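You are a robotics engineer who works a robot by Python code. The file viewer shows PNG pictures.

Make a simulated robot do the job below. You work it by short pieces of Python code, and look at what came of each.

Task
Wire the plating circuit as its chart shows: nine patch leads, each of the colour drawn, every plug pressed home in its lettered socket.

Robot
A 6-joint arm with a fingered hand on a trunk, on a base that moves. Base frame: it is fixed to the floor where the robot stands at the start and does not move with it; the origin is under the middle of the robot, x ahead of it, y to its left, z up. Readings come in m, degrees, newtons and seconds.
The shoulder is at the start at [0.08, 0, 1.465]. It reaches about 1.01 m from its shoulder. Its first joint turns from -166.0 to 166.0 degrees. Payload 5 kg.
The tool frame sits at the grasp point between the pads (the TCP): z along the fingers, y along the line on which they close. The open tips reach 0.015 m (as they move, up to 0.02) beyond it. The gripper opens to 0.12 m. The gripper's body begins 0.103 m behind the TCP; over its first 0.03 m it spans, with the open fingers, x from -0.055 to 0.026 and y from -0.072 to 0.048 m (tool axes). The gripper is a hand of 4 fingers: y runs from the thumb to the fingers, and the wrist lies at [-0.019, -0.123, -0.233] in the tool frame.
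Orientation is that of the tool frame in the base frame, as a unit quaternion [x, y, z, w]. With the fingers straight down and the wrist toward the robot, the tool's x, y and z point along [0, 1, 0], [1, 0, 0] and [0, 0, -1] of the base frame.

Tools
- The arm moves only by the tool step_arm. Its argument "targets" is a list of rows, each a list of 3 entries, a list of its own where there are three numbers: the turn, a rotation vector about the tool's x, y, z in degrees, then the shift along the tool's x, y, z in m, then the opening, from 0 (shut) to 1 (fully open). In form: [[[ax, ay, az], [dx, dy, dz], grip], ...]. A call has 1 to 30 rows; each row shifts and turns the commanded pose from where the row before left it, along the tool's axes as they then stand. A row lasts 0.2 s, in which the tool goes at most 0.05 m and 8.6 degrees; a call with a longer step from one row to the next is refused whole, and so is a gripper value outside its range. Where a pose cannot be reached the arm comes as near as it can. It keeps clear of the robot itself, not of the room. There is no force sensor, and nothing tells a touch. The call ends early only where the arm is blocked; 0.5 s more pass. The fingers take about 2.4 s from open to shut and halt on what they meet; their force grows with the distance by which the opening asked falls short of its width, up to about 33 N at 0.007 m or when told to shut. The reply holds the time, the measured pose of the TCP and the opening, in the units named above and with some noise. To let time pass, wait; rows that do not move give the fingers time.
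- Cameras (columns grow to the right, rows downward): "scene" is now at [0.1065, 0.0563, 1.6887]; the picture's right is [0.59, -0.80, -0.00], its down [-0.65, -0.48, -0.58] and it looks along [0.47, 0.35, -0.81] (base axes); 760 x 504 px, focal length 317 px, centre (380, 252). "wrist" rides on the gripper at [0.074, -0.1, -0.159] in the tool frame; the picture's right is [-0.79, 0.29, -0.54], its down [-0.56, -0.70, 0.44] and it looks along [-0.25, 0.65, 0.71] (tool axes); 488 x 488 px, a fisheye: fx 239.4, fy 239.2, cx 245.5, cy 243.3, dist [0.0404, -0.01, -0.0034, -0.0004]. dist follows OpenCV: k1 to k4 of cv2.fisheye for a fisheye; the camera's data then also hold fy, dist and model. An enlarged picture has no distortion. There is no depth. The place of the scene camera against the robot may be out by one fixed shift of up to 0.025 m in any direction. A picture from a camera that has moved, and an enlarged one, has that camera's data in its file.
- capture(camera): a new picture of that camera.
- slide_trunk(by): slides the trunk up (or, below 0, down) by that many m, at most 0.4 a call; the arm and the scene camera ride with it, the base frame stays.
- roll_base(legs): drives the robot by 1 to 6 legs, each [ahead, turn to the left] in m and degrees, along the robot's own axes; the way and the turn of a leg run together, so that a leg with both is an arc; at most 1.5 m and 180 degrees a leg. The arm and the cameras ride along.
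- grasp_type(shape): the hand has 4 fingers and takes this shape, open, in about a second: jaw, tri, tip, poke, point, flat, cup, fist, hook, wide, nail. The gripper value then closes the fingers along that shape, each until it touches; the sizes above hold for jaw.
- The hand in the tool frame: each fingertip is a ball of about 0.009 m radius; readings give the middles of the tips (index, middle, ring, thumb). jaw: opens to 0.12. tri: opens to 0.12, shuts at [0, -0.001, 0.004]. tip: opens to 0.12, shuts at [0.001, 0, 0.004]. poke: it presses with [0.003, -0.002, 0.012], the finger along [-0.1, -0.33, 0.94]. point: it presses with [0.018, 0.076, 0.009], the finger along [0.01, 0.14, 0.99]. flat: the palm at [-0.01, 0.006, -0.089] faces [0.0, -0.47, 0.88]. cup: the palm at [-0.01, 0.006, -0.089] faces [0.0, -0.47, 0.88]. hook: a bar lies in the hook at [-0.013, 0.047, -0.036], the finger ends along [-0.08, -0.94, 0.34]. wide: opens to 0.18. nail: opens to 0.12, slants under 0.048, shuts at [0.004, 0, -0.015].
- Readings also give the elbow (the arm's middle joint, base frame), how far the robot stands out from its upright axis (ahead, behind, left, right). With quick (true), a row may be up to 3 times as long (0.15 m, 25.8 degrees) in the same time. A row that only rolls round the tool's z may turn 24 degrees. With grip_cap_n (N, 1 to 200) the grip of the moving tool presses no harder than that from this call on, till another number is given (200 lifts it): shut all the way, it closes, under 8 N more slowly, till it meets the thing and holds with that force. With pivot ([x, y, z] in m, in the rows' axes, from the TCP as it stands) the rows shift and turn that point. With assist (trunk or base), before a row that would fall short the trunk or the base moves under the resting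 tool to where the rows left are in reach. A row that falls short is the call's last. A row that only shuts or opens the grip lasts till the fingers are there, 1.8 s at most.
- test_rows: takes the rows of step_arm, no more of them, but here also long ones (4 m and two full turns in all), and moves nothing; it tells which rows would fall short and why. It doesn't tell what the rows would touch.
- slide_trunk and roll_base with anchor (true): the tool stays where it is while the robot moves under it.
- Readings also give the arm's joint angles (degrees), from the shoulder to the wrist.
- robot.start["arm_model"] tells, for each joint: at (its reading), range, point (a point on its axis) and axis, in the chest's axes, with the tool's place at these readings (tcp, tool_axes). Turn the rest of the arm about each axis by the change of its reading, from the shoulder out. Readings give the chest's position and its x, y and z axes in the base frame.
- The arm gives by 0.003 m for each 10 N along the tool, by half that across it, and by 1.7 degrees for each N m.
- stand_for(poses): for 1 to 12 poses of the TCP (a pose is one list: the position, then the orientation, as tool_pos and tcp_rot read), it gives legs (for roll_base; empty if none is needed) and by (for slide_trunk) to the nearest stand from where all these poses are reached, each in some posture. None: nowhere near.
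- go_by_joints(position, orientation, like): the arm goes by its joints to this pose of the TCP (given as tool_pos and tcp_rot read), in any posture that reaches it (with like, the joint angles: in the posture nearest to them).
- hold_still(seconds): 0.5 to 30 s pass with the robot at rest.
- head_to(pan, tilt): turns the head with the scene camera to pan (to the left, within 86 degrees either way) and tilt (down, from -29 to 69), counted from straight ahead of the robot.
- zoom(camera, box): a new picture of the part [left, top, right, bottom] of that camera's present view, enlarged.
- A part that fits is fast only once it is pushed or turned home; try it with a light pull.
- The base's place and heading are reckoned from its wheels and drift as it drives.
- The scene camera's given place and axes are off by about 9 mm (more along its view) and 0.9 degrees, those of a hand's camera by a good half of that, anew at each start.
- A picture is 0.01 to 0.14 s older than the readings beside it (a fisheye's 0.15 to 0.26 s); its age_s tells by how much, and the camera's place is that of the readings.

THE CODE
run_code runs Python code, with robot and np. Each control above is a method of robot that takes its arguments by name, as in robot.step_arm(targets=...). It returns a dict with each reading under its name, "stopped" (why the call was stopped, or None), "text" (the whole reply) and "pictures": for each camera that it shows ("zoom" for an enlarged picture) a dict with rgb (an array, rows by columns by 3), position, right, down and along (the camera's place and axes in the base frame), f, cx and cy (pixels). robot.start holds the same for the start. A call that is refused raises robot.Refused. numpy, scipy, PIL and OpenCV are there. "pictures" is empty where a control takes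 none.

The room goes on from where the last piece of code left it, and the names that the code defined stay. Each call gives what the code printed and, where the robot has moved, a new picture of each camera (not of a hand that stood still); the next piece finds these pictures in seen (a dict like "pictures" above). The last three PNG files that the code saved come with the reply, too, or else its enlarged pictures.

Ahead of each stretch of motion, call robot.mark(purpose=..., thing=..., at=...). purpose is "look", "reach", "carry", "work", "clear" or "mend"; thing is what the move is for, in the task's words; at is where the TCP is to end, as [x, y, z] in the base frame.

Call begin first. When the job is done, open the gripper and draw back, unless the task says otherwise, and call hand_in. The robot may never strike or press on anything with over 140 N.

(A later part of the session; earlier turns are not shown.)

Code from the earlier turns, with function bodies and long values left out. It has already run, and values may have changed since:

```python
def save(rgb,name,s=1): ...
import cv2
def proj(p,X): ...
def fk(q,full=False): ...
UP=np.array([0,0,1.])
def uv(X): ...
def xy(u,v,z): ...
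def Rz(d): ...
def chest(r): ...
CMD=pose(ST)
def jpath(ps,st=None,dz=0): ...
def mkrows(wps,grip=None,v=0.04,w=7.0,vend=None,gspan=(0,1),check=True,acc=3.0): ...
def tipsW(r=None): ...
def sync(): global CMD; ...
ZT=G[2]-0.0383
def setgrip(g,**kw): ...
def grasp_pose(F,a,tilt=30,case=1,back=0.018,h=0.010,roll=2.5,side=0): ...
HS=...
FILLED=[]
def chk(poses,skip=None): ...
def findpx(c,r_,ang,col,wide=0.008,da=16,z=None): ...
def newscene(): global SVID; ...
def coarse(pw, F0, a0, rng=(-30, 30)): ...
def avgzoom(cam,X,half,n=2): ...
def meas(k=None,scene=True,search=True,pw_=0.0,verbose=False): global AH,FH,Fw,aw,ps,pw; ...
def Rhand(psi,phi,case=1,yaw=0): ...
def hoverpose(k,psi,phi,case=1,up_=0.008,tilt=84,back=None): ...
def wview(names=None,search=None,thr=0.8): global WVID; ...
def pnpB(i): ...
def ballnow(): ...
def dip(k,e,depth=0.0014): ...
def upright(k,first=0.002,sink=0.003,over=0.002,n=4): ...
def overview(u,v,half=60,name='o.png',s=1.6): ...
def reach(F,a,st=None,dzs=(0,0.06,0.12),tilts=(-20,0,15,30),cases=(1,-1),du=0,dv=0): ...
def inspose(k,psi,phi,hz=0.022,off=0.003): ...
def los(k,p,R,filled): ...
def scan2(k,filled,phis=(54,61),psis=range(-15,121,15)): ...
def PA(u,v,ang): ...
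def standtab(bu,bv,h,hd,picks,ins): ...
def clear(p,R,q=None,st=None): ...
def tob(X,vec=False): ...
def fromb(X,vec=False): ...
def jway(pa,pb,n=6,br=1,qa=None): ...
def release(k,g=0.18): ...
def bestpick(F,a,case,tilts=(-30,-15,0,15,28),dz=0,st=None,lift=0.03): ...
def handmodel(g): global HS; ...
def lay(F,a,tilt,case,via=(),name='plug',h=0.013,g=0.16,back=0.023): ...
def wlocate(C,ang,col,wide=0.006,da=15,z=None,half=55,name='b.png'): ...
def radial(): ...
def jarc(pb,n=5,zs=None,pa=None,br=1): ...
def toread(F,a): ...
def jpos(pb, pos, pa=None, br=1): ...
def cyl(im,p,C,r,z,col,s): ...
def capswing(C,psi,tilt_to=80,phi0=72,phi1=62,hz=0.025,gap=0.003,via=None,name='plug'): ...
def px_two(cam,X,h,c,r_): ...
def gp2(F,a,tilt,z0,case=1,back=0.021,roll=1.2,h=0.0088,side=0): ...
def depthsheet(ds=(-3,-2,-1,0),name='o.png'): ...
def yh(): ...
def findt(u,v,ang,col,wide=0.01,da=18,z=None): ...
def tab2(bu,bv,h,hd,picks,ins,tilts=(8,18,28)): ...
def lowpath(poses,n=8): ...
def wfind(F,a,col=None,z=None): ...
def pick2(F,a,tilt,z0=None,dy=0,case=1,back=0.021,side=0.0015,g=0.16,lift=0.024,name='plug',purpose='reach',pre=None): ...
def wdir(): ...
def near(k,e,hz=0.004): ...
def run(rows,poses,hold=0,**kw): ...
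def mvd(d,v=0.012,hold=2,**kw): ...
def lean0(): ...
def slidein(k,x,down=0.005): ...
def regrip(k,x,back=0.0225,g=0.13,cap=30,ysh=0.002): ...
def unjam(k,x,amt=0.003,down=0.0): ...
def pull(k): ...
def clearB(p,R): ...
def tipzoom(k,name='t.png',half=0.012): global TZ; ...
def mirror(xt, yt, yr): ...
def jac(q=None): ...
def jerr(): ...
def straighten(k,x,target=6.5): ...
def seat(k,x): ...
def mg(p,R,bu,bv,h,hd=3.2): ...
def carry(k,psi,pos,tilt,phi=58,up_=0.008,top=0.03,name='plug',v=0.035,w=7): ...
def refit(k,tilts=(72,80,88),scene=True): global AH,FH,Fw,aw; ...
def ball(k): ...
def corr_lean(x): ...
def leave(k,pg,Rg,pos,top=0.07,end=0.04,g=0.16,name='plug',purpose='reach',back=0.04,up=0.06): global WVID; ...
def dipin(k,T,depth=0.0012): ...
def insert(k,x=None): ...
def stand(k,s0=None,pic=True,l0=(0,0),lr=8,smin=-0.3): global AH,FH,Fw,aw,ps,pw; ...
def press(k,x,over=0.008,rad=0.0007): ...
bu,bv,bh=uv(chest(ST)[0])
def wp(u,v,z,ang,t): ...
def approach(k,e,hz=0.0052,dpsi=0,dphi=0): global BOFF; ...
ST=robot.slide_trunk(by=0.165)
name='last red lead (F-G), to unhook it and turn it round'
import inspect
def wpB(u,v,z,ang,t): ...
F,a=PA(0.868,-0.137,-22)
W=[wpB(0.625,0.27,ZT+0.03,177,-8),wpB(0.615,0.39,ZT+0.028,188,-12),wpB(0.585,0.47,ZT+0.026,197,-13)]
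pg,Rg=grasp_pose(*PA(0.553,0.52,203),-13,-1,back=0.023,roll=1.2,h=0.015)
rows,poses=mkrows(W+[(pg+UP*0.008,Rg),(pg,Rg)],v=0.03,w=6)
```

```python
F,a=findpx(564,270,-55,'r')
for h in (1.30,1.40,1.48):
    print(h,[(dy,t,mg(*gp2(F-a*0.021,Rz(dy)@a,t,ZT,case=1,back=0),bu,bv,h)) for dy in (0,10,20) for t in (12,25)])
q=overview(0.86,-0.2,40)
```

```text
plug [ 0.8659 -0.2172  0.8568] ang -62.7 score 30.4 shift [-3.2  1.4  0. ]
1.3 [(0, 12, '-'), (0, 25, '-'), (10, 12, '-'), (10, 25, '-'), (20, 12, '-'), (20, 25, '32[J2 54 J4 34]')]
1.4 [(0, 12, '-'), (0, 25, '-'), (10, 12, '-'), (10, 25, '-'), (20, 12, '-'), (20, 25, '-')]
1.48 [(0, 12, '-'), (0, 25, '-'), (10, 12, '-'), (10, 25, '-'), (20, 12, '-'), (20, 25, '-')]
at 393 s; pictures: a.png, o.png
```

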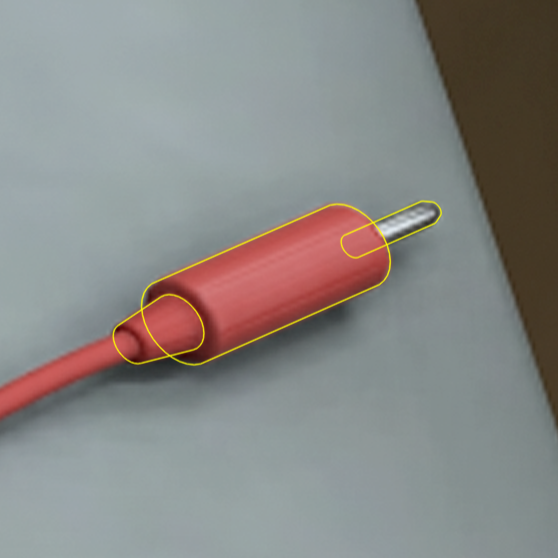

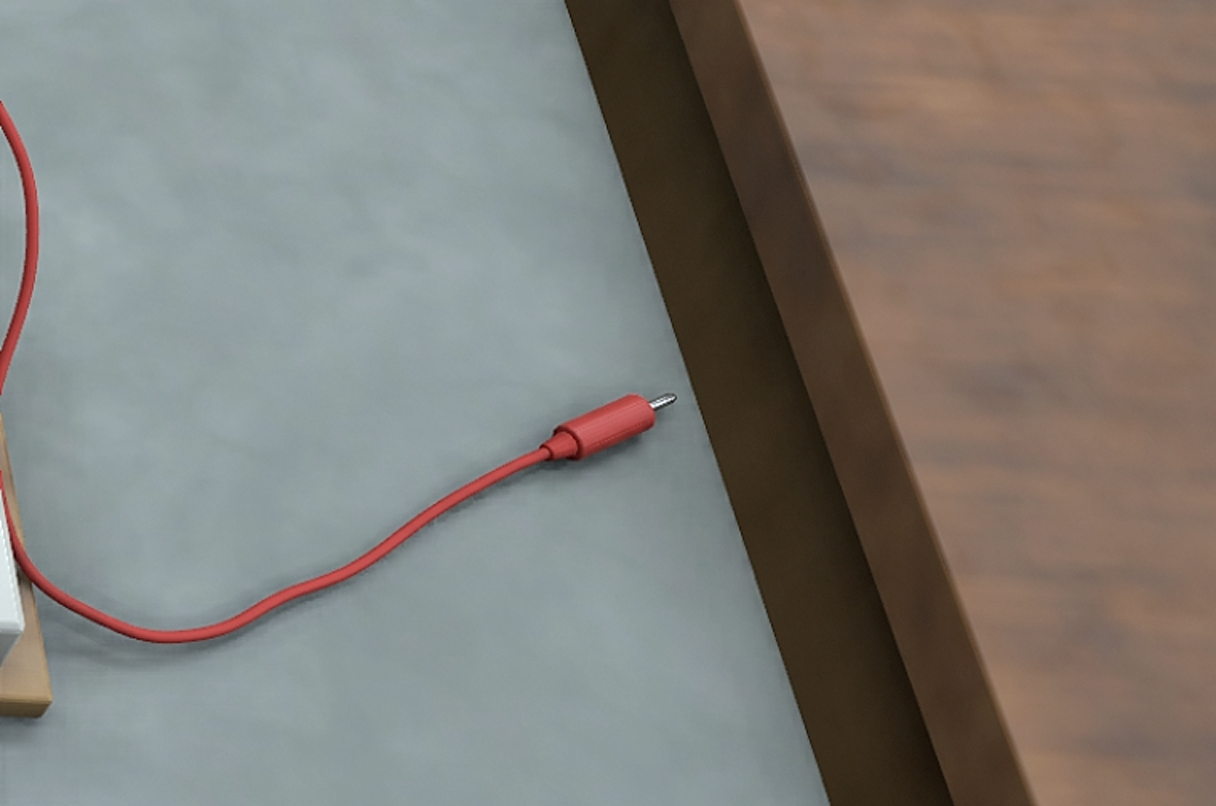

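```python
FrF,arF=F.copy(),a.copy()
def qpx(q,c,r_,z,s=1.6):
    d=q['along']+q['right']*(c/s-q['cx'])/q['f']+q['down']*(r_/s-q['cy'])/q['f'];return q['position']+d*(z-q['position'][2])/d[2]
for nm,c,r_,z in [('table edge',565,0,ZT),('table edge',830,805,ZT),('bench top',738,0,ZT+.07),('bench top',1035,805,ZT+.07),('bench under',668,0,ZT+.04),('bench under',955,805,ZT+.04)]:print(nm,uv(qpx(q,c,r_,z)))
def benchclr(p,R,v0=-0.255,z1=ZT+0.075):
    C=HS[:,:3]@R.T+p;v=np.array([uv(c)[1] for c in C]);d=np.hypot(np.maximum(0,v-v0),np.maximum(0,C[:,2]-z1))-HS[:,3];return round(d.min()*1000,1),int(d.argmin())
handmodel(0.16)
for h in (1.24,1.28,1.32,1.36):
    print(h,[(dy,t,mg(*gp2(F-a*0.021,Rz(dy)@a,t,ZT,case=1,back=0),bu,bv,h)) for dy in (12,16,20) for t in (22,28)],[(psi,mg(*inspose('S',psi,55),bu,bv,h)) for psi in (5,20)])
print([(dy,t,benchclr(*gp2(F-a*0.021,Rz(dy)@a,t,ZT,case=1,back=0))) for dy in (12,16,20) for t in (22,28)])
handmodel(0)
```

```text
table edge [ 1.035  -0.2406  0.851 ]
table edge [ 0.7389 -0.2384  0.851 ]
bench top [ 0.9777 -0.2473  0.921 ]
bench top [ 0.7064 -0.2451  0.921 ]
bench under [ 1.0024 -0.2469  0.891 ]
bench under [ 0.7205 -0.2455  0.891 ]
1.24 [(12, 22, '23[J2 64 J4 25]'), (12, 28, '28[J2 57 J4 38]'), (16, 22, '27[J2 59 J4 35]'), (16, 28, '28[J2 54 J4 44]'), (20, 22, '28[J2 56 J4 42]'), (20, 28, '30[J2 51 J4 50]')] [(5, '32[J2 16 J4 114]'), (20, '26[J2 11 J4 121]')]
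1.28 [(12, 22, '-'), (12, 28, '25[J2 59 J4 27]'), (16, 22, '21[J2 61 J4 23]'), (16, 28, '33[J2 54 J4 37]'), (20, 22, '32[J2 56 J4 34]'), (20, 28, '34[J2 51 J4 43]')] [(5, '29[J2 13 J4 110]'), (20, '24[J2 8 J4 118]')]
1.32 [(12, 22, '-'), (12, 28, '-'), (16, 22, '-'), (16, 28, '21[J2 58 J4 23]'), (20, 22, '-'), (20, 28, '32[J2 52 J4 34]')] [(5, '27[J2 11 J4 106]'), (20, '22[J2 5 J4 113]')]
1.36 [(12, 22, '-'), (12, 28, '-'), (16, 22, '-'), (16, 28, '-'), (20, 22, '-'), (20, 28, '-')] [(5, '25[J2 9 J4 101]'), (20, '20[J2 3 J4 108]')]
[(12, 22, (np.float64(16.6), 5)), (12, 28, (np.float64(18.7), 5)), (16, 22, (np.float64(13.5), 5)), (16, 28, (np.float64(15.4), 5)), (20, 22, (np.float64(10.6), 5)), (20, 28, (np.float64(12.4), 5))]
at 393 s; pictures: none, as the robot has not moved
```

```python
F,a=FrF,arF
handmodel(0.14)
for dy in (6,9,12,15):
    for t in (25,30):
        pr=gp2(F-a*0.021,Rz(dy)@a,t,ZT,case=1,back=0)
        C=HS[:,:3]@pr[1].T+pr[0];i=benchclr(*pr,v0=-0.245)[1]
        print(dy,t,benchclr(*pr,v0=-0.245),uv(C[i]),[mg(*pr,bu,bv,h) for h in (1.20,1.24,1.27)])
handmodel(0)
print(ST['text'][:1500])
```

```text
6 25 (np.float64(13.1), 5) [ 0.8086 -0.2189  0.8852] ['23[J2 67 J4 25]', '-', '-']
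6 30 (np.float64(14.9), 3) [ 0.823  -0.2186  0.8632] ['23[J2 61 J4 36]', '24[J2 62 J4 26]', '-']
9 25 (np.float64(10.6), 5) [ 0.8097 -0.2214  0.8852] ['23[J2 63 J4 34]', '22[J2 64 J4 24]', '-']
9 30 (np.float64(12.4), 5) [ 0.8084 -0.2196  0.8843] ['23[J2 58 J4 42]', '28[J2 58 J4 35]', '24[J2 60 J4 26]']
12 25 (np.float64(8.2), 5) [ 0.811  -0.2238  0.8852] ['23[J2 60 J4 40]', '27[J2 60 J4 32]', '21[J2 62 J4 23]']
12 30 (np.float64(9.9), 5) [ 0.8096 -0.2221  0.8843] ['24[J2 56 J4 46]', '28[J2 55 J4 40]', '32[J2 56 J4 34]']
15 25 (np.float64(5.9), 5) [ 0.8124 -0.2261  0.8852] ['23[J2 57 J4 44]', '27[J2 57 J4 38]', '30[J2 58 J4 32]']
15 30 (np.float64(7.5), 5) [ 0.8109 -0.2245  0.8843] ['25[J2 54 J4 50]', '29[J2 53 J4 45]', '32[J2 53 J4 40]']
time: 393.3
tool_pos: [0.4489, 0.6359, 0.8478]
tcp_rot: [0.947, 0.3, 0.11, -0.026]
grip_width: 0.0049
shape: nail
fingertips: [[0.0046, 0.0114, -0.0144], [-0.0103, -0.0033, -0.0672], [-0.0332, -0.0061, -0.0765], [0.0018, -0.0152, -0.0171]]
joint angles: [-54.0, -1.8, 0.0, 98.1, -39.5, -106.3, 120.4]
elbow: [0.1944, 0.3773, 1.0707]
joints allow a turn about the tool's z of: [20.0, -60.0]
trunk travel left (down, up): [-0.759, 0.081]
robot x, y, heading: [0.111, 0.3311, 15.2]
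stands out: [0.432, 0.296, 0.365, 0.338]
chest position: [0.1117, 0.333, 1.4798]
chest axes: [[0.9648, 0.2629, -0.0001], [-0.2629, 0.9648, -0.0002], [0.0, 0.0002, 1.0]]
head pan, tilt: [0.1, 54.9]
at 393 s; pictures: none, as the robot has not moved
```

```python
DY,TL=9,28
pg,Rg=gp2(FrF-arF*0.021,Rz(DY)@arF,TL,ZT,case=1,back=0)
robot.mark(purpose='clear',thing=name,at=(CMD[0]+UP*0.04).tolist());setgrip(0.14,grip_cap_n=200);sync();handmodel(0.14)
name='second plug of red lead H-S'
p1=(CMD[0]+UP*0.035,CMD[1]);DH=0.24
W=[p1]+jpos((pg+UP*(DH+0.05),Rg),[(0.62,0.36,0.96),(0.69,0.15,1.05),(0.78,-0.05,1.12)],pa=p1)
rows,poses=mkrows(W,0.14,w=8,v=0.048);lowpath(poses);chk(poses)
robot.mark(purpose='reach',thing=name,at=pg.tolist());run(rows,poses)
```

```text
t 394.8 stop None tcp [0.5713 0.5286 0.8479] err mm [-3.3  0.3 -1.6] deg [ 0.27 -0.05 -0.26] w 0.0168 tips [0.0044, 0.0178, -0.0142] [0.0028, -0.0188, -0.017]
plan: rows 23 margin 2 jump 2 min|j6| 94 clear [0.005 0.152 0.004] qend [ 31.  59.   0.  41. -46. -94. 120.]
(0.57 0.53 -0.027) (0.58 0.50 0.015) (0.60 0.41 0.053) (0.63 0.33 0.089) (0.66 0.25 0.125) (0.69 0.17 0.159) (0.72 0.08 0.190) (0.76 0.00 0.218) (0.80 -0.08 0.238) (0.83 -0.15 0.246) (0.85 -0.19 0.250) (0.86 -0.20 0.250)
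nearest obstacle cu 169
t 399.7 stop None tcp [ 0.8561 -0.2036  1.1366] err mm [-2.2 -1.1  2.7] deg [ 0.1  -0.1   0.22] w 0.0168 tips [0.0044, 0.0178, -0.0142] [0.0028, -0.0188, -0.017]
at 400 s; pictures: scene, wrist
```

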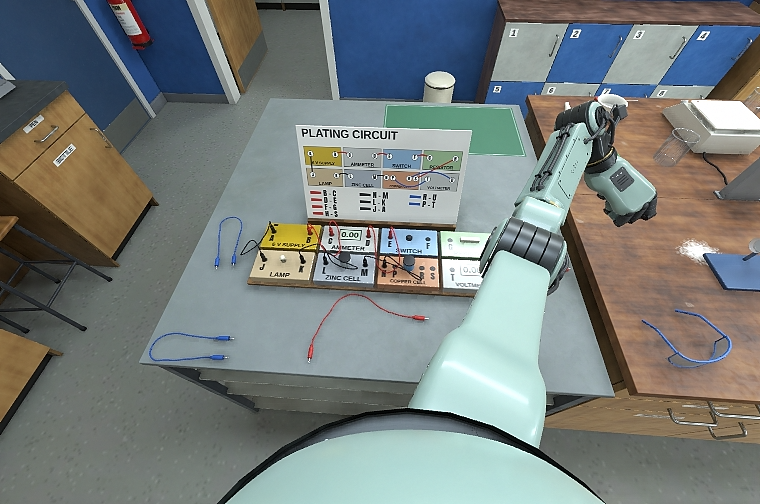

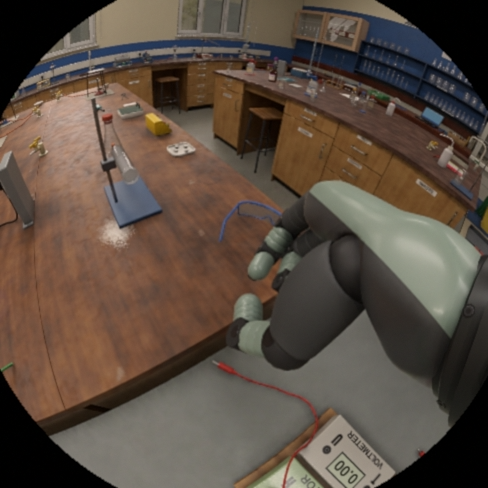

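```python
print(uv(np.array(ST['elbow'])))
assert ST['elbow'][2]-DH>0.98
ST=robot.slide_trunk(by=-DH);print(ST['stopped'],uv(np.array(ST['tool_pos'])),ST['chest position'] if 'chest position' in ST else list(ST))
sync();WVID=None;newscene()
```

```text
[0.5846 0.1347 1.3083]
None [ 0.8565 -0.2029  0.8991] [0.1106, 0.3322, 1.24]
S153 5 [0.1 0.1 0. ] [ 0.01 -0.01  0.01]
at 403 s; pictures: scene, wrist, 3653_zoom.png, 3654_zoom.png, 3655_zoom.png
```

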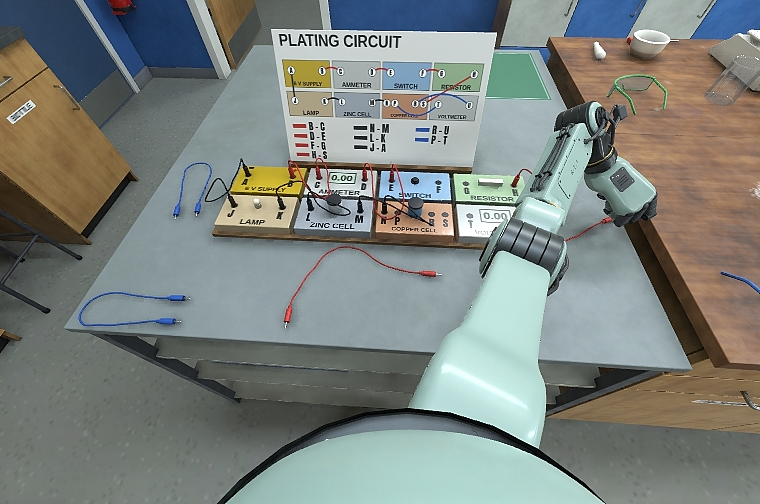

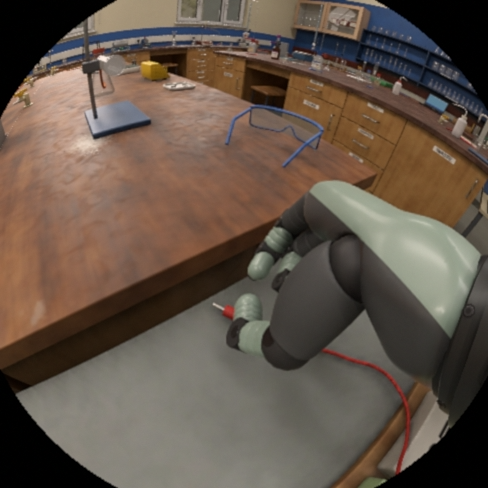

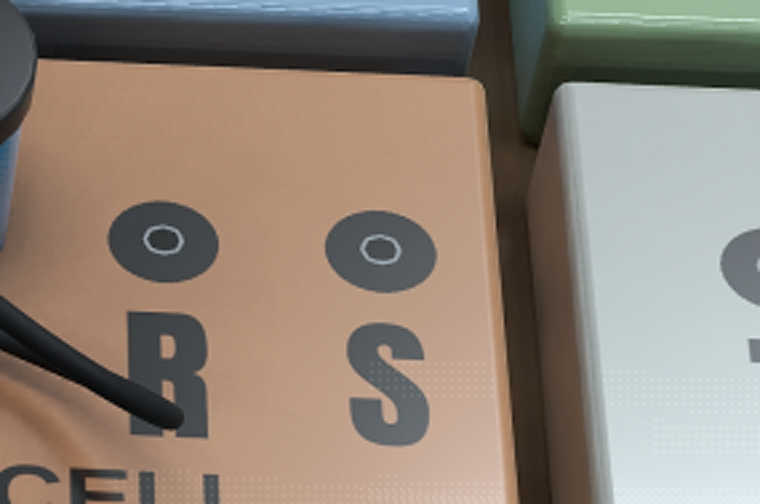

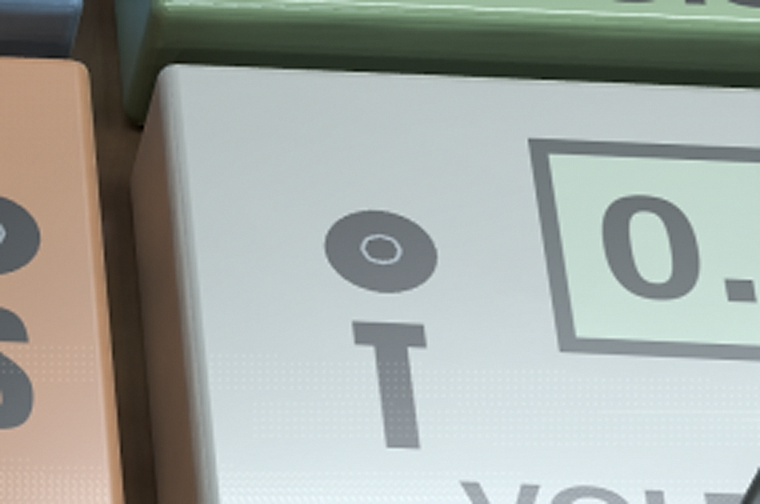

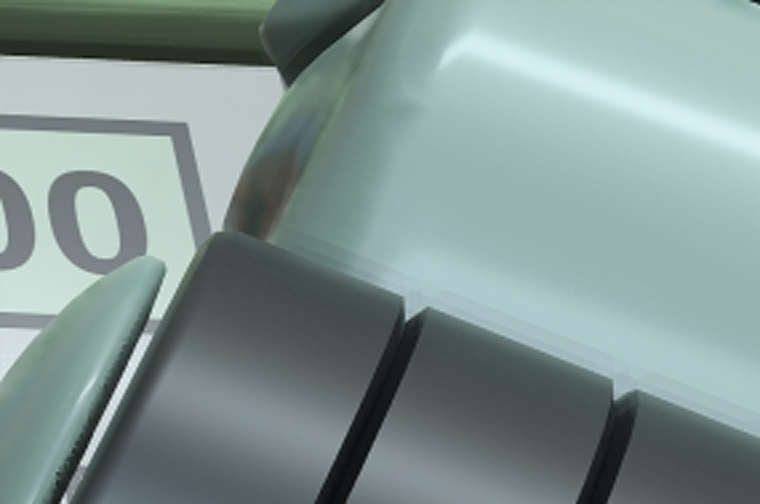

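```python
F2,a2=wfind(FrF,arF)
try:
    Fs,as_,im=findt(*uv(FrF)[:2],-62.7,'r',wide=0.004,da=6);save(im,'a.png')
except Exception as ex:print(ex)
w=robot.capture(camera='wrist')['pictures']['wrist']
im=cv2.resize(w['rgb'],(976,976),interpolation=cv2.INTER_CUBIC).copy()
for (v_,z_,c) in [(-0.246,ZT+0.07,(255,255,0)),(-0.239,ZT,(0,255,255)),(-0.246,ZT+0.04,(255,0,255))]:
    P=np.array([xy(u_,v_-(u_-0.85)*0.008,z_) for u_ in np.linspace(0.65,1.0,15)]);m=proj(w,P)*2
    for x in m:cv2.circle(im,(int(x[0]),int(x[1])),3,c,-1)
save(im,'w.png')
```

```text
wrist fit shift [0.3 0.8 0. ] dang 2.2 score 17.6
plug [ 0.8652 -0.2178  0.8568] ang -64.4 score 22.7 shift [-0.4 -0.5  0. ]
at 403 s; pictures: b.png, a.png, w.png
```

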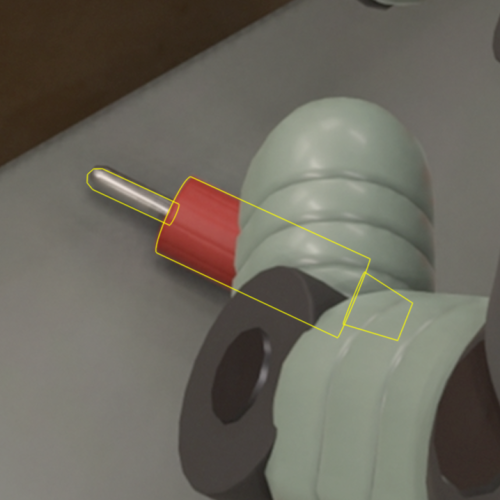

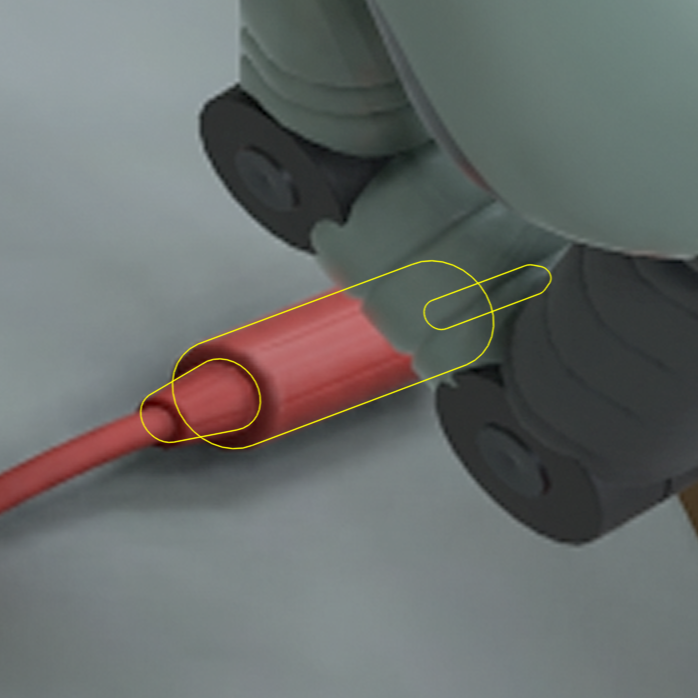

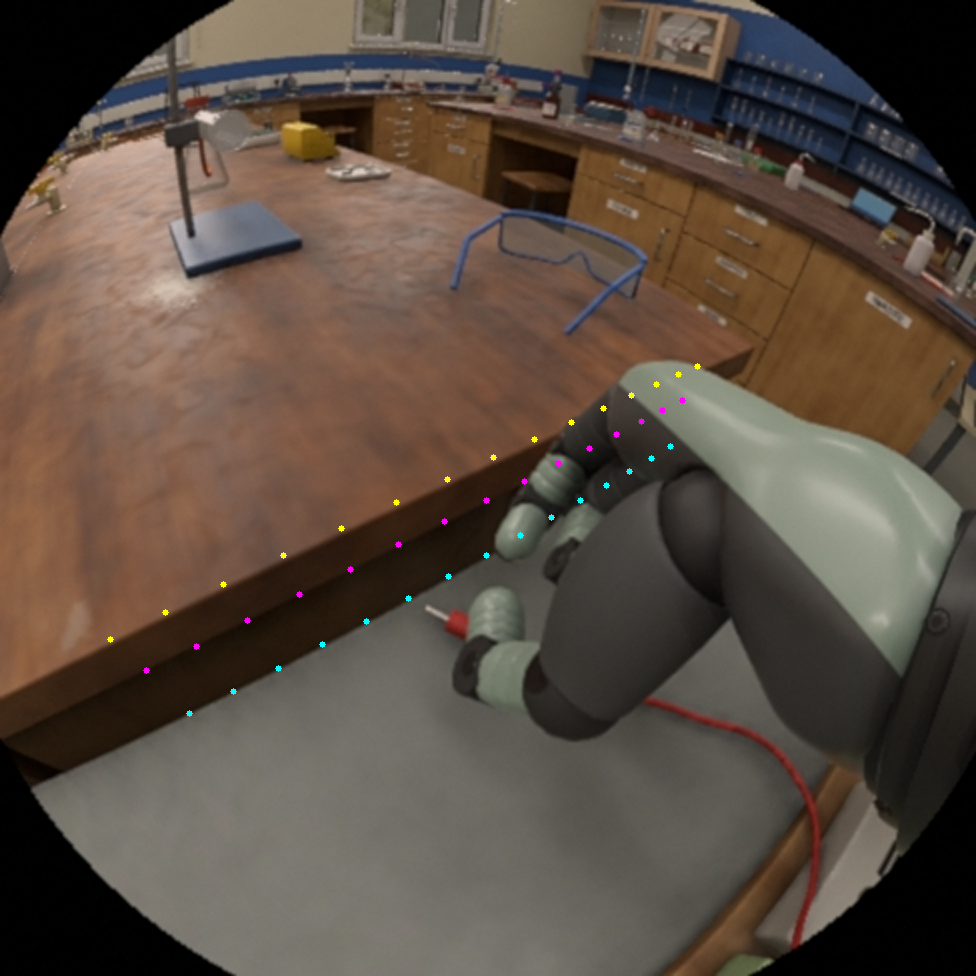

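```python
FH,AH=pick2((FrF+F2)/2,arF,TL,dy=DY,case=1,g=0.14,side=0.0008,name=name)
```

```text
plan: rows 6 margin 21 jump 0 min|j6| 87 clear [ 0.     0.101 -0.002] qend [ 31.  60.   0.  32. -46. -87. 126.]
nearest obstacle H 64
t 404.4 stop None tcp [ 0.8594 -0.2035  0.845 ] err mm [ 1.6 -0.9  1.6] deg [ 0.37  0.33 -0.19] w 0.0175 tips [0.0044, 0.0178, -0.0142] [0.004, -0.0184, -0.017]
tips above surface [ 8.8 10.6] mid-plug [ 1.2 -2.1  3.9]
t 405.1 stop None tcp [ 0.8592 -0.2019  0.8442] err mm [1.5 0.7 0.8] deg [ 0.47  0.29 -0.16] w 0.008 tips [0.0051, 0.0122, -0.0138] [0.0046, -0.0154, -0.0169]
t 406.1 stop None tcp [ 0.8578 -0.203   0.865 ] err mm [ 0.1 -0.4 -2.4] deg [ 0.36 -0.05 -0.24] w 0.0063 tips [0.0048, 0.011, -0.0147] [0.0033, -0.0153, -0.0169]
tip gap 26.4
at 406 s; pictures: scene, wrist
```

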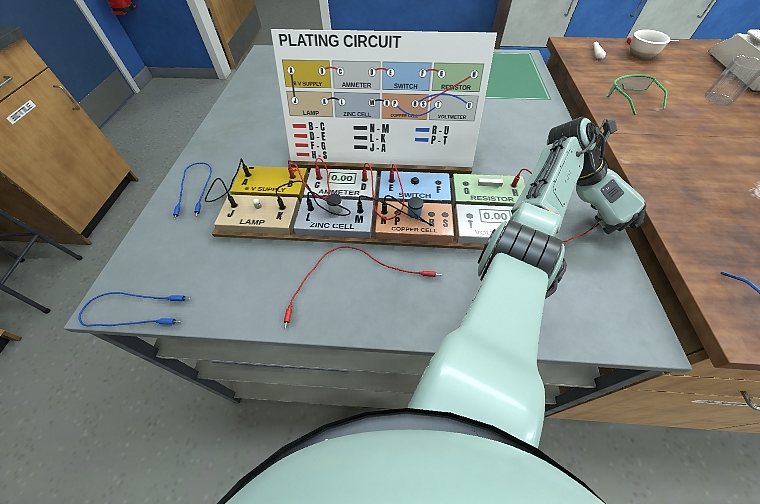

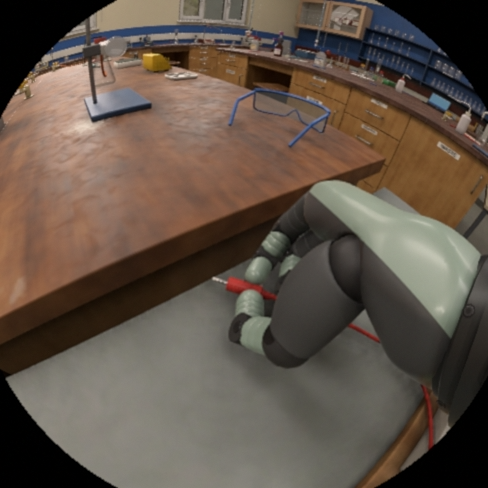

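```python
scan2('S',FILLED,phis=(54,58),psis=range(-15,61,10))
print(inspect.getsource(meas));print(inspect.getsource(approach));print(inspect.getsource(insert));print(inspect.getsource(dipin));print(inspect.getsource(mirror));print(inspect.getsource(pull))
ph,Rh=hoverpose('S',5,55,tilt=65)
pos=[(0.83,-0.17,0.93),(0.79,-0.09,0.97),(0.76,0.02,0.985),(0.77,0.12,0.975)]
rows,poses=mkrows(jpos((ph+UP*0.025,Rh),pos)+[(ph,Rh)],v=0.035,w=8);lowpath(poses);chk(poses)
print([benchclr(*p_,v0=-0.247)[0] for p_ in poses[:10]])
```

```text
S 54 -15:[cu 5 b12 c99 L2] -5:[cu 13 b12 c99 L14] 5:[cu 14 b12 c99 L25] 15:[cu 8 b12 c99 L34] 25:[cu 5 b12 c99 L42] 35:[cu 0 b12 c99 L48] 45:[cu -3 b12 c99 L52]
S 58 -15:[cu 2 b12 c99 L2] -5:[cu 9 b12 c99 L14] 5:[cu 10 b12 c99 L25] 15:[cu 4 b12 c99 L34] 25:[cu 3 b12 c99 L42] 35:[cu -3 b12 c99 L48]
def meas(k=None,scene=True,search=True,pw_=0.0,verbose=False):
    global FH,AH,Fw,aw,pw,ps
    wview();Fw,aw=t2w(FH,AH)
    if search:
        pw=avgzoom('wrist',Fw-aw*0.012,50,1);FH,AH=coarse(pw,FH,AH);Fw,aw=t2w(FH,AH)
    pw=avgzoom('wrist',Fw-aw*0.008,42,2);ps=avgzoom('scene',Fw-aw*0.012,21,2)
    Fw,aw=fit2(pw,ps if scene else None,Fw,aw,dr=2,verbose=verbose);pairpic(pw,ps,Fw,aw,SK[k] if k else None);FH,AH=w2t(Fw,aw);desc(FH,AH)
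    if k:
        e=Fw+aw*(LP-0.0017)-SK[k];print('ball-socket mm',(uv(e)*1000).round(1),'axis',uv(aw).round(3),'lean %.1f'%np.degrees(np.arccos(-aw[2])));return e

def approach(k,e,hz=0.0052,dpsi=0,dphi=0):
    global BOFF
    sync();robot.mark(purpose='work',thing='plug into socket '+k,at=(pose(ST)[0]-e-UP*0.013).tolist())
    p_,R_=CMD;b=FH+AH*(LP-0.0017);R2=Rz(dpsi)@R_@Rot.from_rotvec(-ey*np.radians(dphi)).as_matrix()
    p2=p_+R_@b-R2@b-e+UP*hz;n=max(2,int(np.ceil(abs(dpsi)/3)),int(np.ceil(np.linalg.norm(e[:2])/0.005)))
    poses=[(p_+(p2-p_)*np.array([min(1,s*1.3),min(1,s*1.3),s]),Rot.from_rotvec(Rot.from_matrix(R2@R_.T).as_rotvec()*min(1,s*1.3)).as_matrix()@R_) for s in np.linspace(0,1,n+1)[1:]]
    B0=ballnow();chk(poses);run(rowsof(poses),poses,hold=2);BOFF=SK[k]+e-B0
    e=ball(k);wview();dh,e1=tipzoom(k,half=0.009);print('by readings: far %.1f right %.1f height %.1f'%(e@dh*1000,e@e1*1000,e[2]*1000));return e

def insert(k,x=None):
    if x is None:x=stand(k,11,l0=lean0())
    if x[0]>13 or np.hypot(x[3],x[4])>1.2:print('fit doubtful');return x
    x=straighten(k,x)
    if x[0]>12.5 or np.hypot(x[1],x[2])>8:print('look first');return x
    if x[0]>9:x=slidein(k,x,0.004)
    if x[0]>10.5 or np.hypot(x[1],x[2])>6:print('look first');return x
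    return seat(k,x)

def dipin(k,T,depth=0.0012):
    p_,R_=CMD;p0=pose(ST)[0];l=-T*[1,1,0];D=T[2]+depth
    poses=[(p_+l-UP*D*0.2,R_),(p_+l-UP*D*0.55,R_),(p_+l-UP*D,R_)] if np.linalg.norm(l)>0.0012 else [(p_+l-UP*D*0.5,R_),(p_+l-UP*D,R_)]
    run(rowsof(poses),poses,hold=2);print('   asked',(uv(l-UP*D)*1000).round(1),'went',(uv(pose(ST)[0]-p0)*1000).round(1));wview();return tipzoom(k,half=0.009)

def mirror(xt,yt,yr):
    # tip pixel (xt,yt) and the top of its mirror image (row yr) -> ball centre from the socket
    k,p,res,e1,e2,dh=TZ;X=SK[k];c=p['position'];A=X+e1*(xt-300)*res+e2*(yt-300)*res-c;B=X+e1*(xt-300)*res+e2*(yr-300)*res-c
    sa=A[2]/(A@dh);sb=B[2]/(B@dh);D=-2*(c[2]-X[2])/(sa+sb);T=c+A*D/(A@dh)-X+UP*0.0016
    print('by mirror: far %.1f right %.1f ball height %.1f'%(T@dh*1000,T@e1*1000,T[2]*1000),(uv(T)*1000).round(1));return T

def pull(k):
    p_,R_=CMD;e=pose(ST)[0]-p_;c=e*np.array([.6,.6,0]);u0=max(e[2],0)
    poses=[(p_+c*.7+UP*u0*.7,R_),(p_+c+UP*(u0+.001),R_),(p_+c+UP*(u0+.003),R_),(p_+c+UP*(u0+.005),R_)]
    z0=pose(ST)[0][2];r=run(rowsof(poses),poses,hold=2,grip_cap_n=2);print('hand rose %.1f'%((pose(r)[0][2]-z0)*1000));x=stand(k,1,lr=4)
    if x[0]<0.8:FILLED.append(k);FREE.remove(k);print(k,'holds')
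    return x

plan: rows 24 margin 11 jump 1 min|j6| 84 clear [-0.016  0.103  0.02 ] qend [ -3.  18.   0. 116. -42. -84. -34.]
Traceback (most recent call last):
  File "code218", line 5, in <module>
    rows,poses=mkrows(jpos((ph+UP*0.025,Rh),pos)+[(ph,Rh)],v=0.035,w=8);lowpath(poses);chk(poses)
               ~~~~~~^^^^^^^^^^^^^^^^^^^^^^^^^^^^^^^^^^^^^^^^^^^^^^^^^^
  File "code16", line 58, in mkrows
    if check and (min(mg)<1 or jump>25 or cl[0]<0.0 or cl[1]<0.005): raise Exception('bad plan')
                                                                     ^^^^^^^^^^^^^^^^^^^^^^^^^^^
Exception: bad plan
at 406 s; pictures: none, as the robot has not moved
```

```python
rows,poses=mkrows(jpos((ph+UP*0.025,Rh),pos)+[(ph,Rh)],v=0.035,w=8,check=False)
Q=jpath([(p_,R_,0) for p_,R_ in poses])
ch,hd=chest(ST)
for (p_,R_),q in zip(poses,Q):
    ps_=fk(q,True)[2]@Rz(hd).T+ch
    print(uv(p_),np.round(clear(p_,R_),3),np.round(clear(p_,R_,q),3),benchclr(p_,R_,v0=-0.247)[0],uv(ps_[2]),uv(ps_[4]))
```

```text
plan: rows 24 margin 11 jump 1 min|j6| 84 clear [-0.016  0.103  0.02 ] qend [ -3.  18.   0. 116. -42. -84. -34.]
[ 0.857  -0.202   0.8669] [0.01  0.103 0.022] [0.01  0.103 0.022] 16.1 [0.5807 0.1347 1.0582] [ 0.8829 -0.0256  1.0619]
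[ 0.8543 -0.1988  0.8733] [0.011 0.106 0.028] [0.011 0.106 0.028] 16.9 [0.5745 0.138  1.0447] [ 0.8759 -0.022   1.0685]
[ 0.8493 -0.1928  0.885 ] [0.013 0.112 0.033] [0.013 0.112 0.033] 18.8 [0.5651 0.1426 1.0266] [ 0.8633 -0.0161  1.0809]
[ 0.8429 -0.1853  0.8999] [0.021 0.122 0.039] [0.021 0.122 0.039] 26.5 [0.5555 0.1467 1.0105] [ 0.8473 -0.0095  1.0972]
[ 0.8358 -0.176   0.915 ] [0.031 0.132 0.048] [0.031 0.132 0.048] 36.6 [0.5472 0.1503 0.9977] [ 0.8306 -0.0021  1.1138]
[ 0.8279 -0.1636  0.9287] [0.047 0.143 0.063] [0.047 0.143 0.063] 51.4 [0.5396 0.1552 0.9859] [0.8136 0.0085 1.1287]
[ 0.819  -0.1478  0.9406] [0.066 0.136 0.081] [0.053 0.136 0.081] 70.3 [0.5321 0.1617 0.9742] [0.7963 0.0227 1.1412]
[ 0.8093 -0.1286  0.9507] [0.087 0.128 0.103] [0.041 0.128 0.103] 91.9 [0.5246 0.1701 0.9623] [0.7787 0.0407 1.1513]
[ 0.7997 -0.1083  0.96  ] [0.087 0.128 0.108] [0.031 0.128 0.108] 114.7 [0.5179 0.1787 0.9521] [0.7615 0.0595 1.1605]
[ 0.7907 -0.0859  0.9677] [0.084 0.137 0.099] [0.021 0.137 0.099] 139.2 [0.5117 0.1886 0.9425] [0.7453 0.0806 1.1678]
[ 0.7824 -0.0613  0.9736] [0.085 0.154 0.093] [0.012 0.154 0.093] 165.7 [0.5056 0.2004 0.933 ] [0.7302 0.1046 1.1725]
[ 0.7749 -0.0345  0.9776] [0.088 0.173 0.091] [0.003 0.173 0.091] 194.2 [0.4989 0.2142 0.9234] [0.7158 0.1314 1.1746]
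[ 0.7681 -0.0075  0.9809] [0.092 0.193 0.093] [-0.005  0.193  0.093] 223.5 [0.4925 0.228  0.915 ] [0.7022 0.1581 1.176 ]
[0.7642 0.019  0.9824] [0.095 0.196 0.095] [-0.011  0.196  0.095] 252.3 [0.4862 0.2423 0.9074] [0.6915 0.1848 1.1749]
[0.7633 0.0448 0.982 ] [0.095 0.187 0.094] [-0.015  0.187  0.094] 280.5 [0.4795 0.2568 0.9004] [0.6837 0.2113 1.1711]
[0.765  0.0699 0.98  ] [0.093 0.18  0.092] [-0.016  0.18   0.092] 308.4 [0.4721 0.2712 0.8939] [0.678  0.2374 1.165 ]
[0.7683 0.0943 0.9773] [0.09  0.173 0.088] [-0.015  0.173  0.088] 335.8 [0.4644 0.2845 0.8882] [0.6737 0.2624 1.1579]
[0.7753 0.1165 0.9735] [0.085 0.165 0.084] [-0.013  0.165  0.084] 361.1 [0.4572 0.2963 0.8835] [0.6728 0.2854 1.1489]
[0.786  0.1363 0.9686] [0.078 0.154 0.078] [-0.009  0.154  0.078] 384.1 [0.4506 0.3063 0.8798] [0.675  0.3061 1.1379]
[0.7999 0.1538 0.9628] [0.072 0.141 0.072] [-0.005  0.141  0.072] 404.9 [0.445  0.3144 0.8769] [0.6801 0.3244 1.1252]
[0.8149 0.1708 0.9567] [0.065 0.129 0.064] [-0.002  0.129  0.064] 424.9 [0.4403 0.3211 0.8747] [0.6857 0.3409 1.1122]
[0.8274 0.1849 0.9487] [0.056 0.119 0.055] [0.002 0.119 0.055] 437.5 [0.4354 0.3258 0.8725] [0.6903 0.3536 1.099 ]
[0.8292 0.1869 0.9317] [0.038 0.117 0.038] [0.011 0.117 0.038] 438.6 [0.4253 0.3253 0.8678] [0.6909 0.3553 1.0813]
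[0.8292 0.1869 0.9258] [0.032 0.117 0.032] [0.014 0.117 0.032] 438.5 [0.4219 0.3249 0.8663] [0.6909 0.3553 1.0754]
at 406 s; pictures: none, as the robot has not moved
```

```python
robot.mark(purpose='carry',thing=name+' to socket S',at=ph.tolist())
ST=robot.slide_trunk(by=0.18);print(ST['stopped'],uv(np.array(ST['tool_pos'])));sync()
carry('S',5,[(0.815,-0.12,1.035),(0.775,-0.02,1.02),(0.765,0.07,1.0),(0.785,0.145,0.975)],65,phi=55,top=0.025,name=name,w=8)
```

```text
None [ 0.8582 -0.2044  1.045 ]
plan: rows 24 margin 20 jump 1 min|j6| 64 clear [0.032 0.111 0.032] qend [ -3.   8.   0.  97. -48. -64. -13.]
(0.86 -0.20 0.162) (0.84 -0.16 0.156) (0.80 -0.09 0.145) (0.78 -0.02 0.130) (0.77 0.05 0.114) (0.77 0.11 0.095) (0.80 0.15 0.076) (0.83 0.19 0.055)
nearest obstacle cu 28
t 414.1 stop None tcp [0.8299 0.1881 0.9233] err mm [ 1.3  0.6 -2.6] deg [ 0.12 -0.27  0.24] w 0.0046 tips [0.005, 0.0111, -0.0131] [0.0032, -0.014, -0.0161]
S154 3 [-0.1 -0.4  0.2] [-0.03  0.01  0.  ]
at 414 s; pictures: scene, wrist, 3677_zoom.png, 3678_zoom.png, 3679_zoom.png
```

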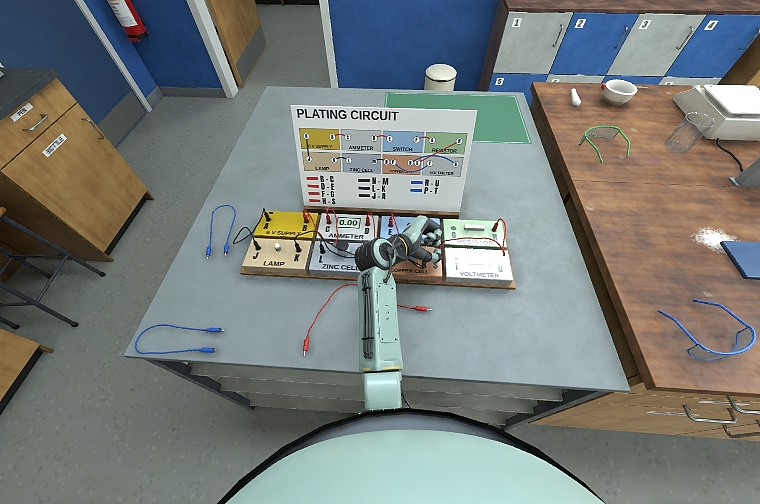

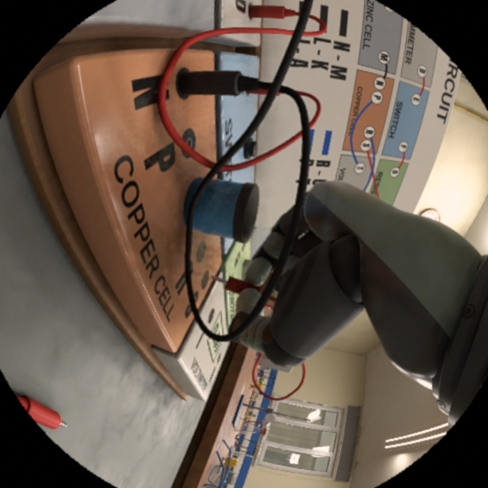

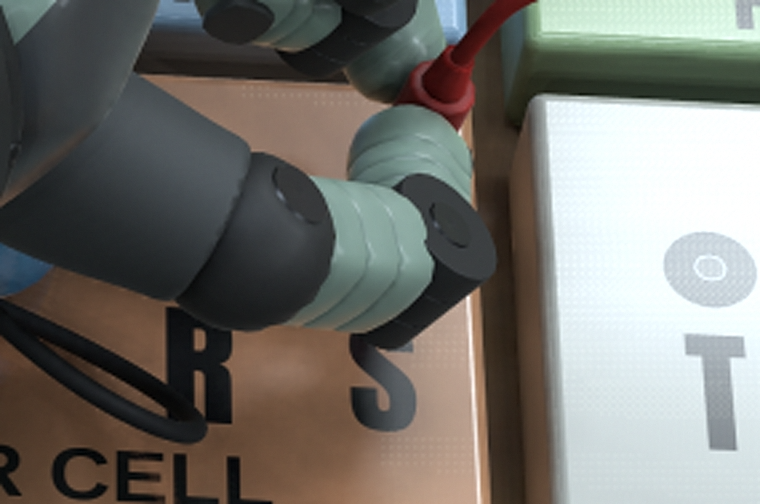

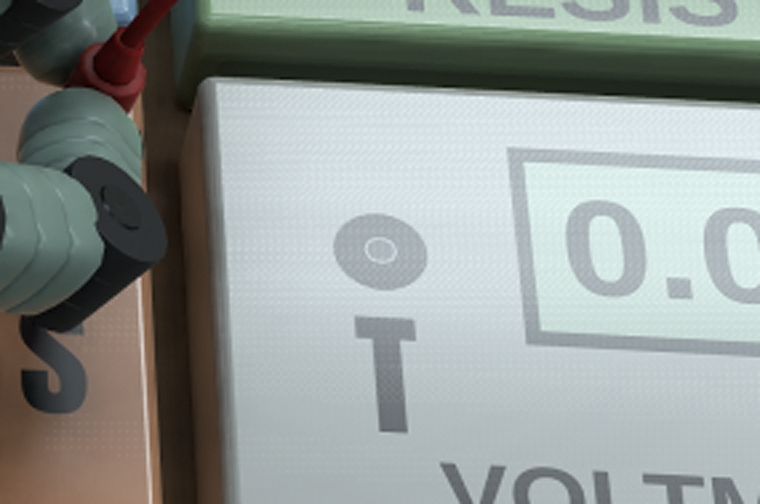

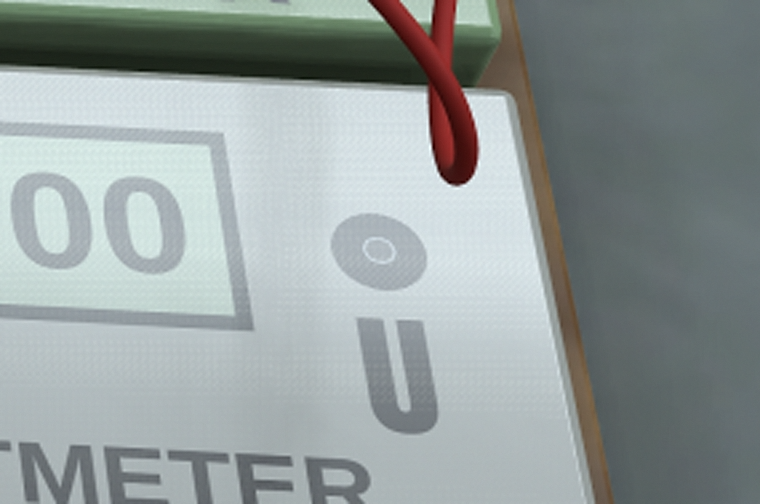

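```python
e=meas('S')
```

```text
W155 R0.94 S0.92 T0.96 U0.95 res 0.03 [-0.3 -1.1 -0.9] [-0.06  0.04 -0.08]
in hand F [23.  -5.4 -5.4] tilt 72.1 yaw -3.4 tip [36.3 -6.2 -1.1] grip back 21.0 off [-1.1 -2.7  2.7]
ball-socket mm [-0.8  7.5  7.1] axis [-0.081  0.282 -0.956] lean 17.1
at 414 s; pictures: ih.png
```

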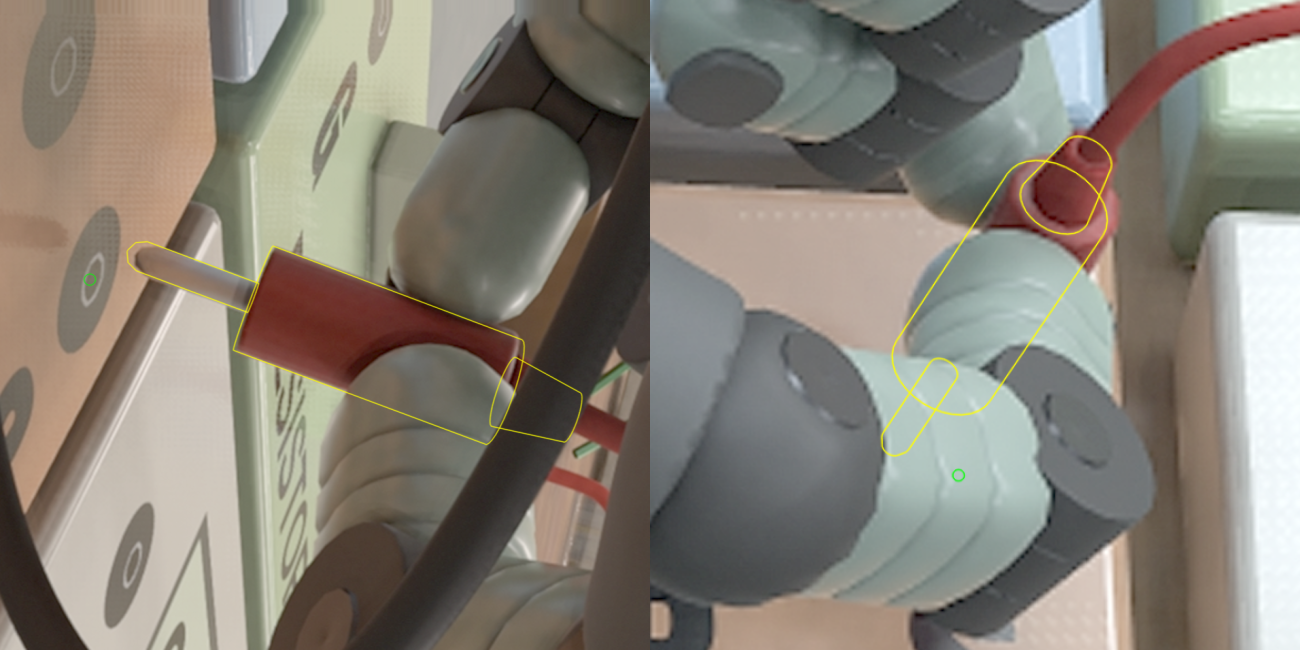

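```python
e=approach('S',e)
```

```text
nearest obstacle cu 27
t 415.0 stop None tcp [0.8305 0.1812 0.9227] err mm [-0.2  0.6  1.3] deg [ 0.06  0.08 -0.03] w 0.0046 tips [0.005, 0.0111, -0.0131] [0.0032, -0.014, -0.0161]
W156 R0.91 S0.88 T0.95 U0.94 res 0.03 [-0.1 -0.4 -0.5] [ 0.05  0.01 -0.02]
tipzoom: far [ 0.59 -0.8   0.  ] right [-0.8  -0.59  0.  ] elev 19.1
by readings: far -0.7 right -0.2 height 6.5
at 415 s; pictures: scene, wrist, t.png
```

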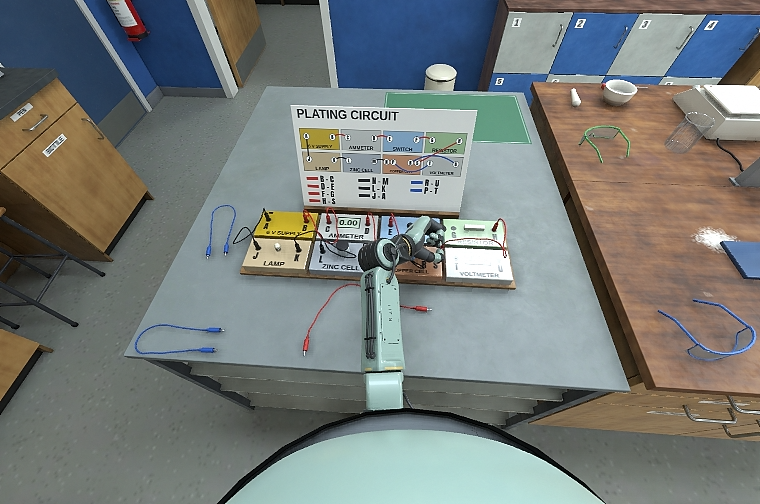

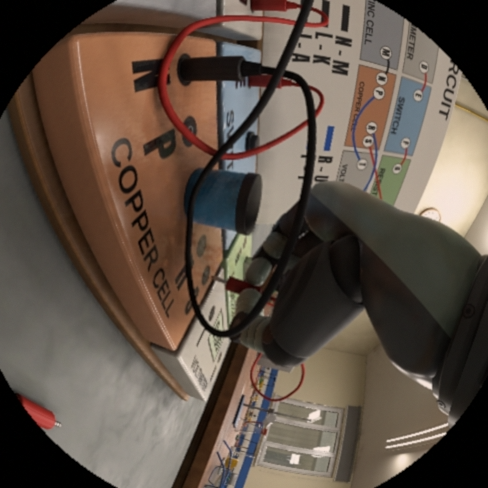

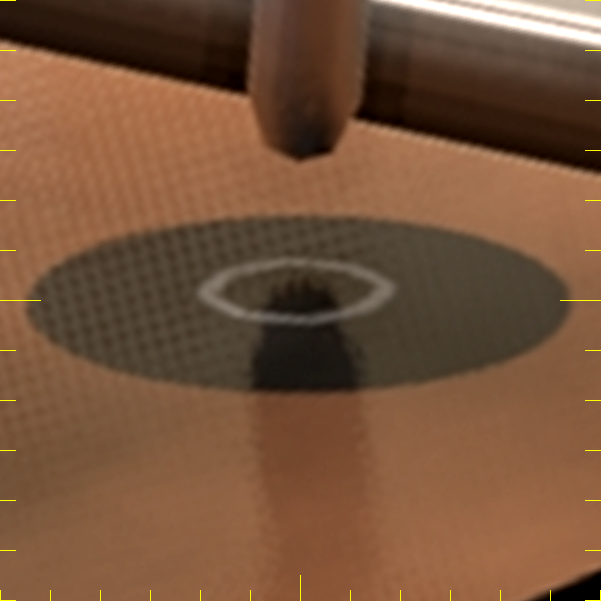

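```python
T=mirror(303,160,278)
tipzoom('S',half=0.035);import shutil;shutil.copy('t.png','t2.png')
e=refit('S',(-8,-16,-24))
```

```text
by mirror: far 7.7 right 0.1 ball height 3.5 [ 4.5 -6.3  3.5]
tipzoom: far [ 0.59 -0.8   0.  ] right [-0.8  -0.59  0.  ] elev 19.1
  43.2 43.9 [  0.7   0.   -4.2   0.6 -11.5] tilt 79.6 yaw -8.4 [ 27.3  -7.3 -14.7]
  43.2 43.8 [  0.7   0.   -4.2   0.6 -11.4] tilt 79.6 yaw -8.4 [ 27.3  -7.3 -14.7]
  43.1 43.8 [  0.8   0.   -4.1   0.6 -10.9] tilt 79.1 yaw -8.1 [ 27.3  -7.3 -14.7]
  43.1 43.8 [  0.8   0.   -4.1   0.6 -10.9] tilt 79.1 yaw -8.1 [ 27.3  -7.3 -14.7]
  43.1 43.8 [  0.8   0.   -4.1   0.6 -10.9] tilt 79.1 yaw -8.1 [ 27.3  -7.3 -14.7]
in hand F [ 27.3  -7.3 -14.7] tilt 79.6 yaw -8.4 tip [ 40.9  -9.3 -12.3] grip back 23.4 off [ 0.4 -2.4 -4.3]
ball-socket mm [-4.5 12.3  8.1] lean 25.8
at 415 s; pictures: t.png, t2.png, ih.png
```

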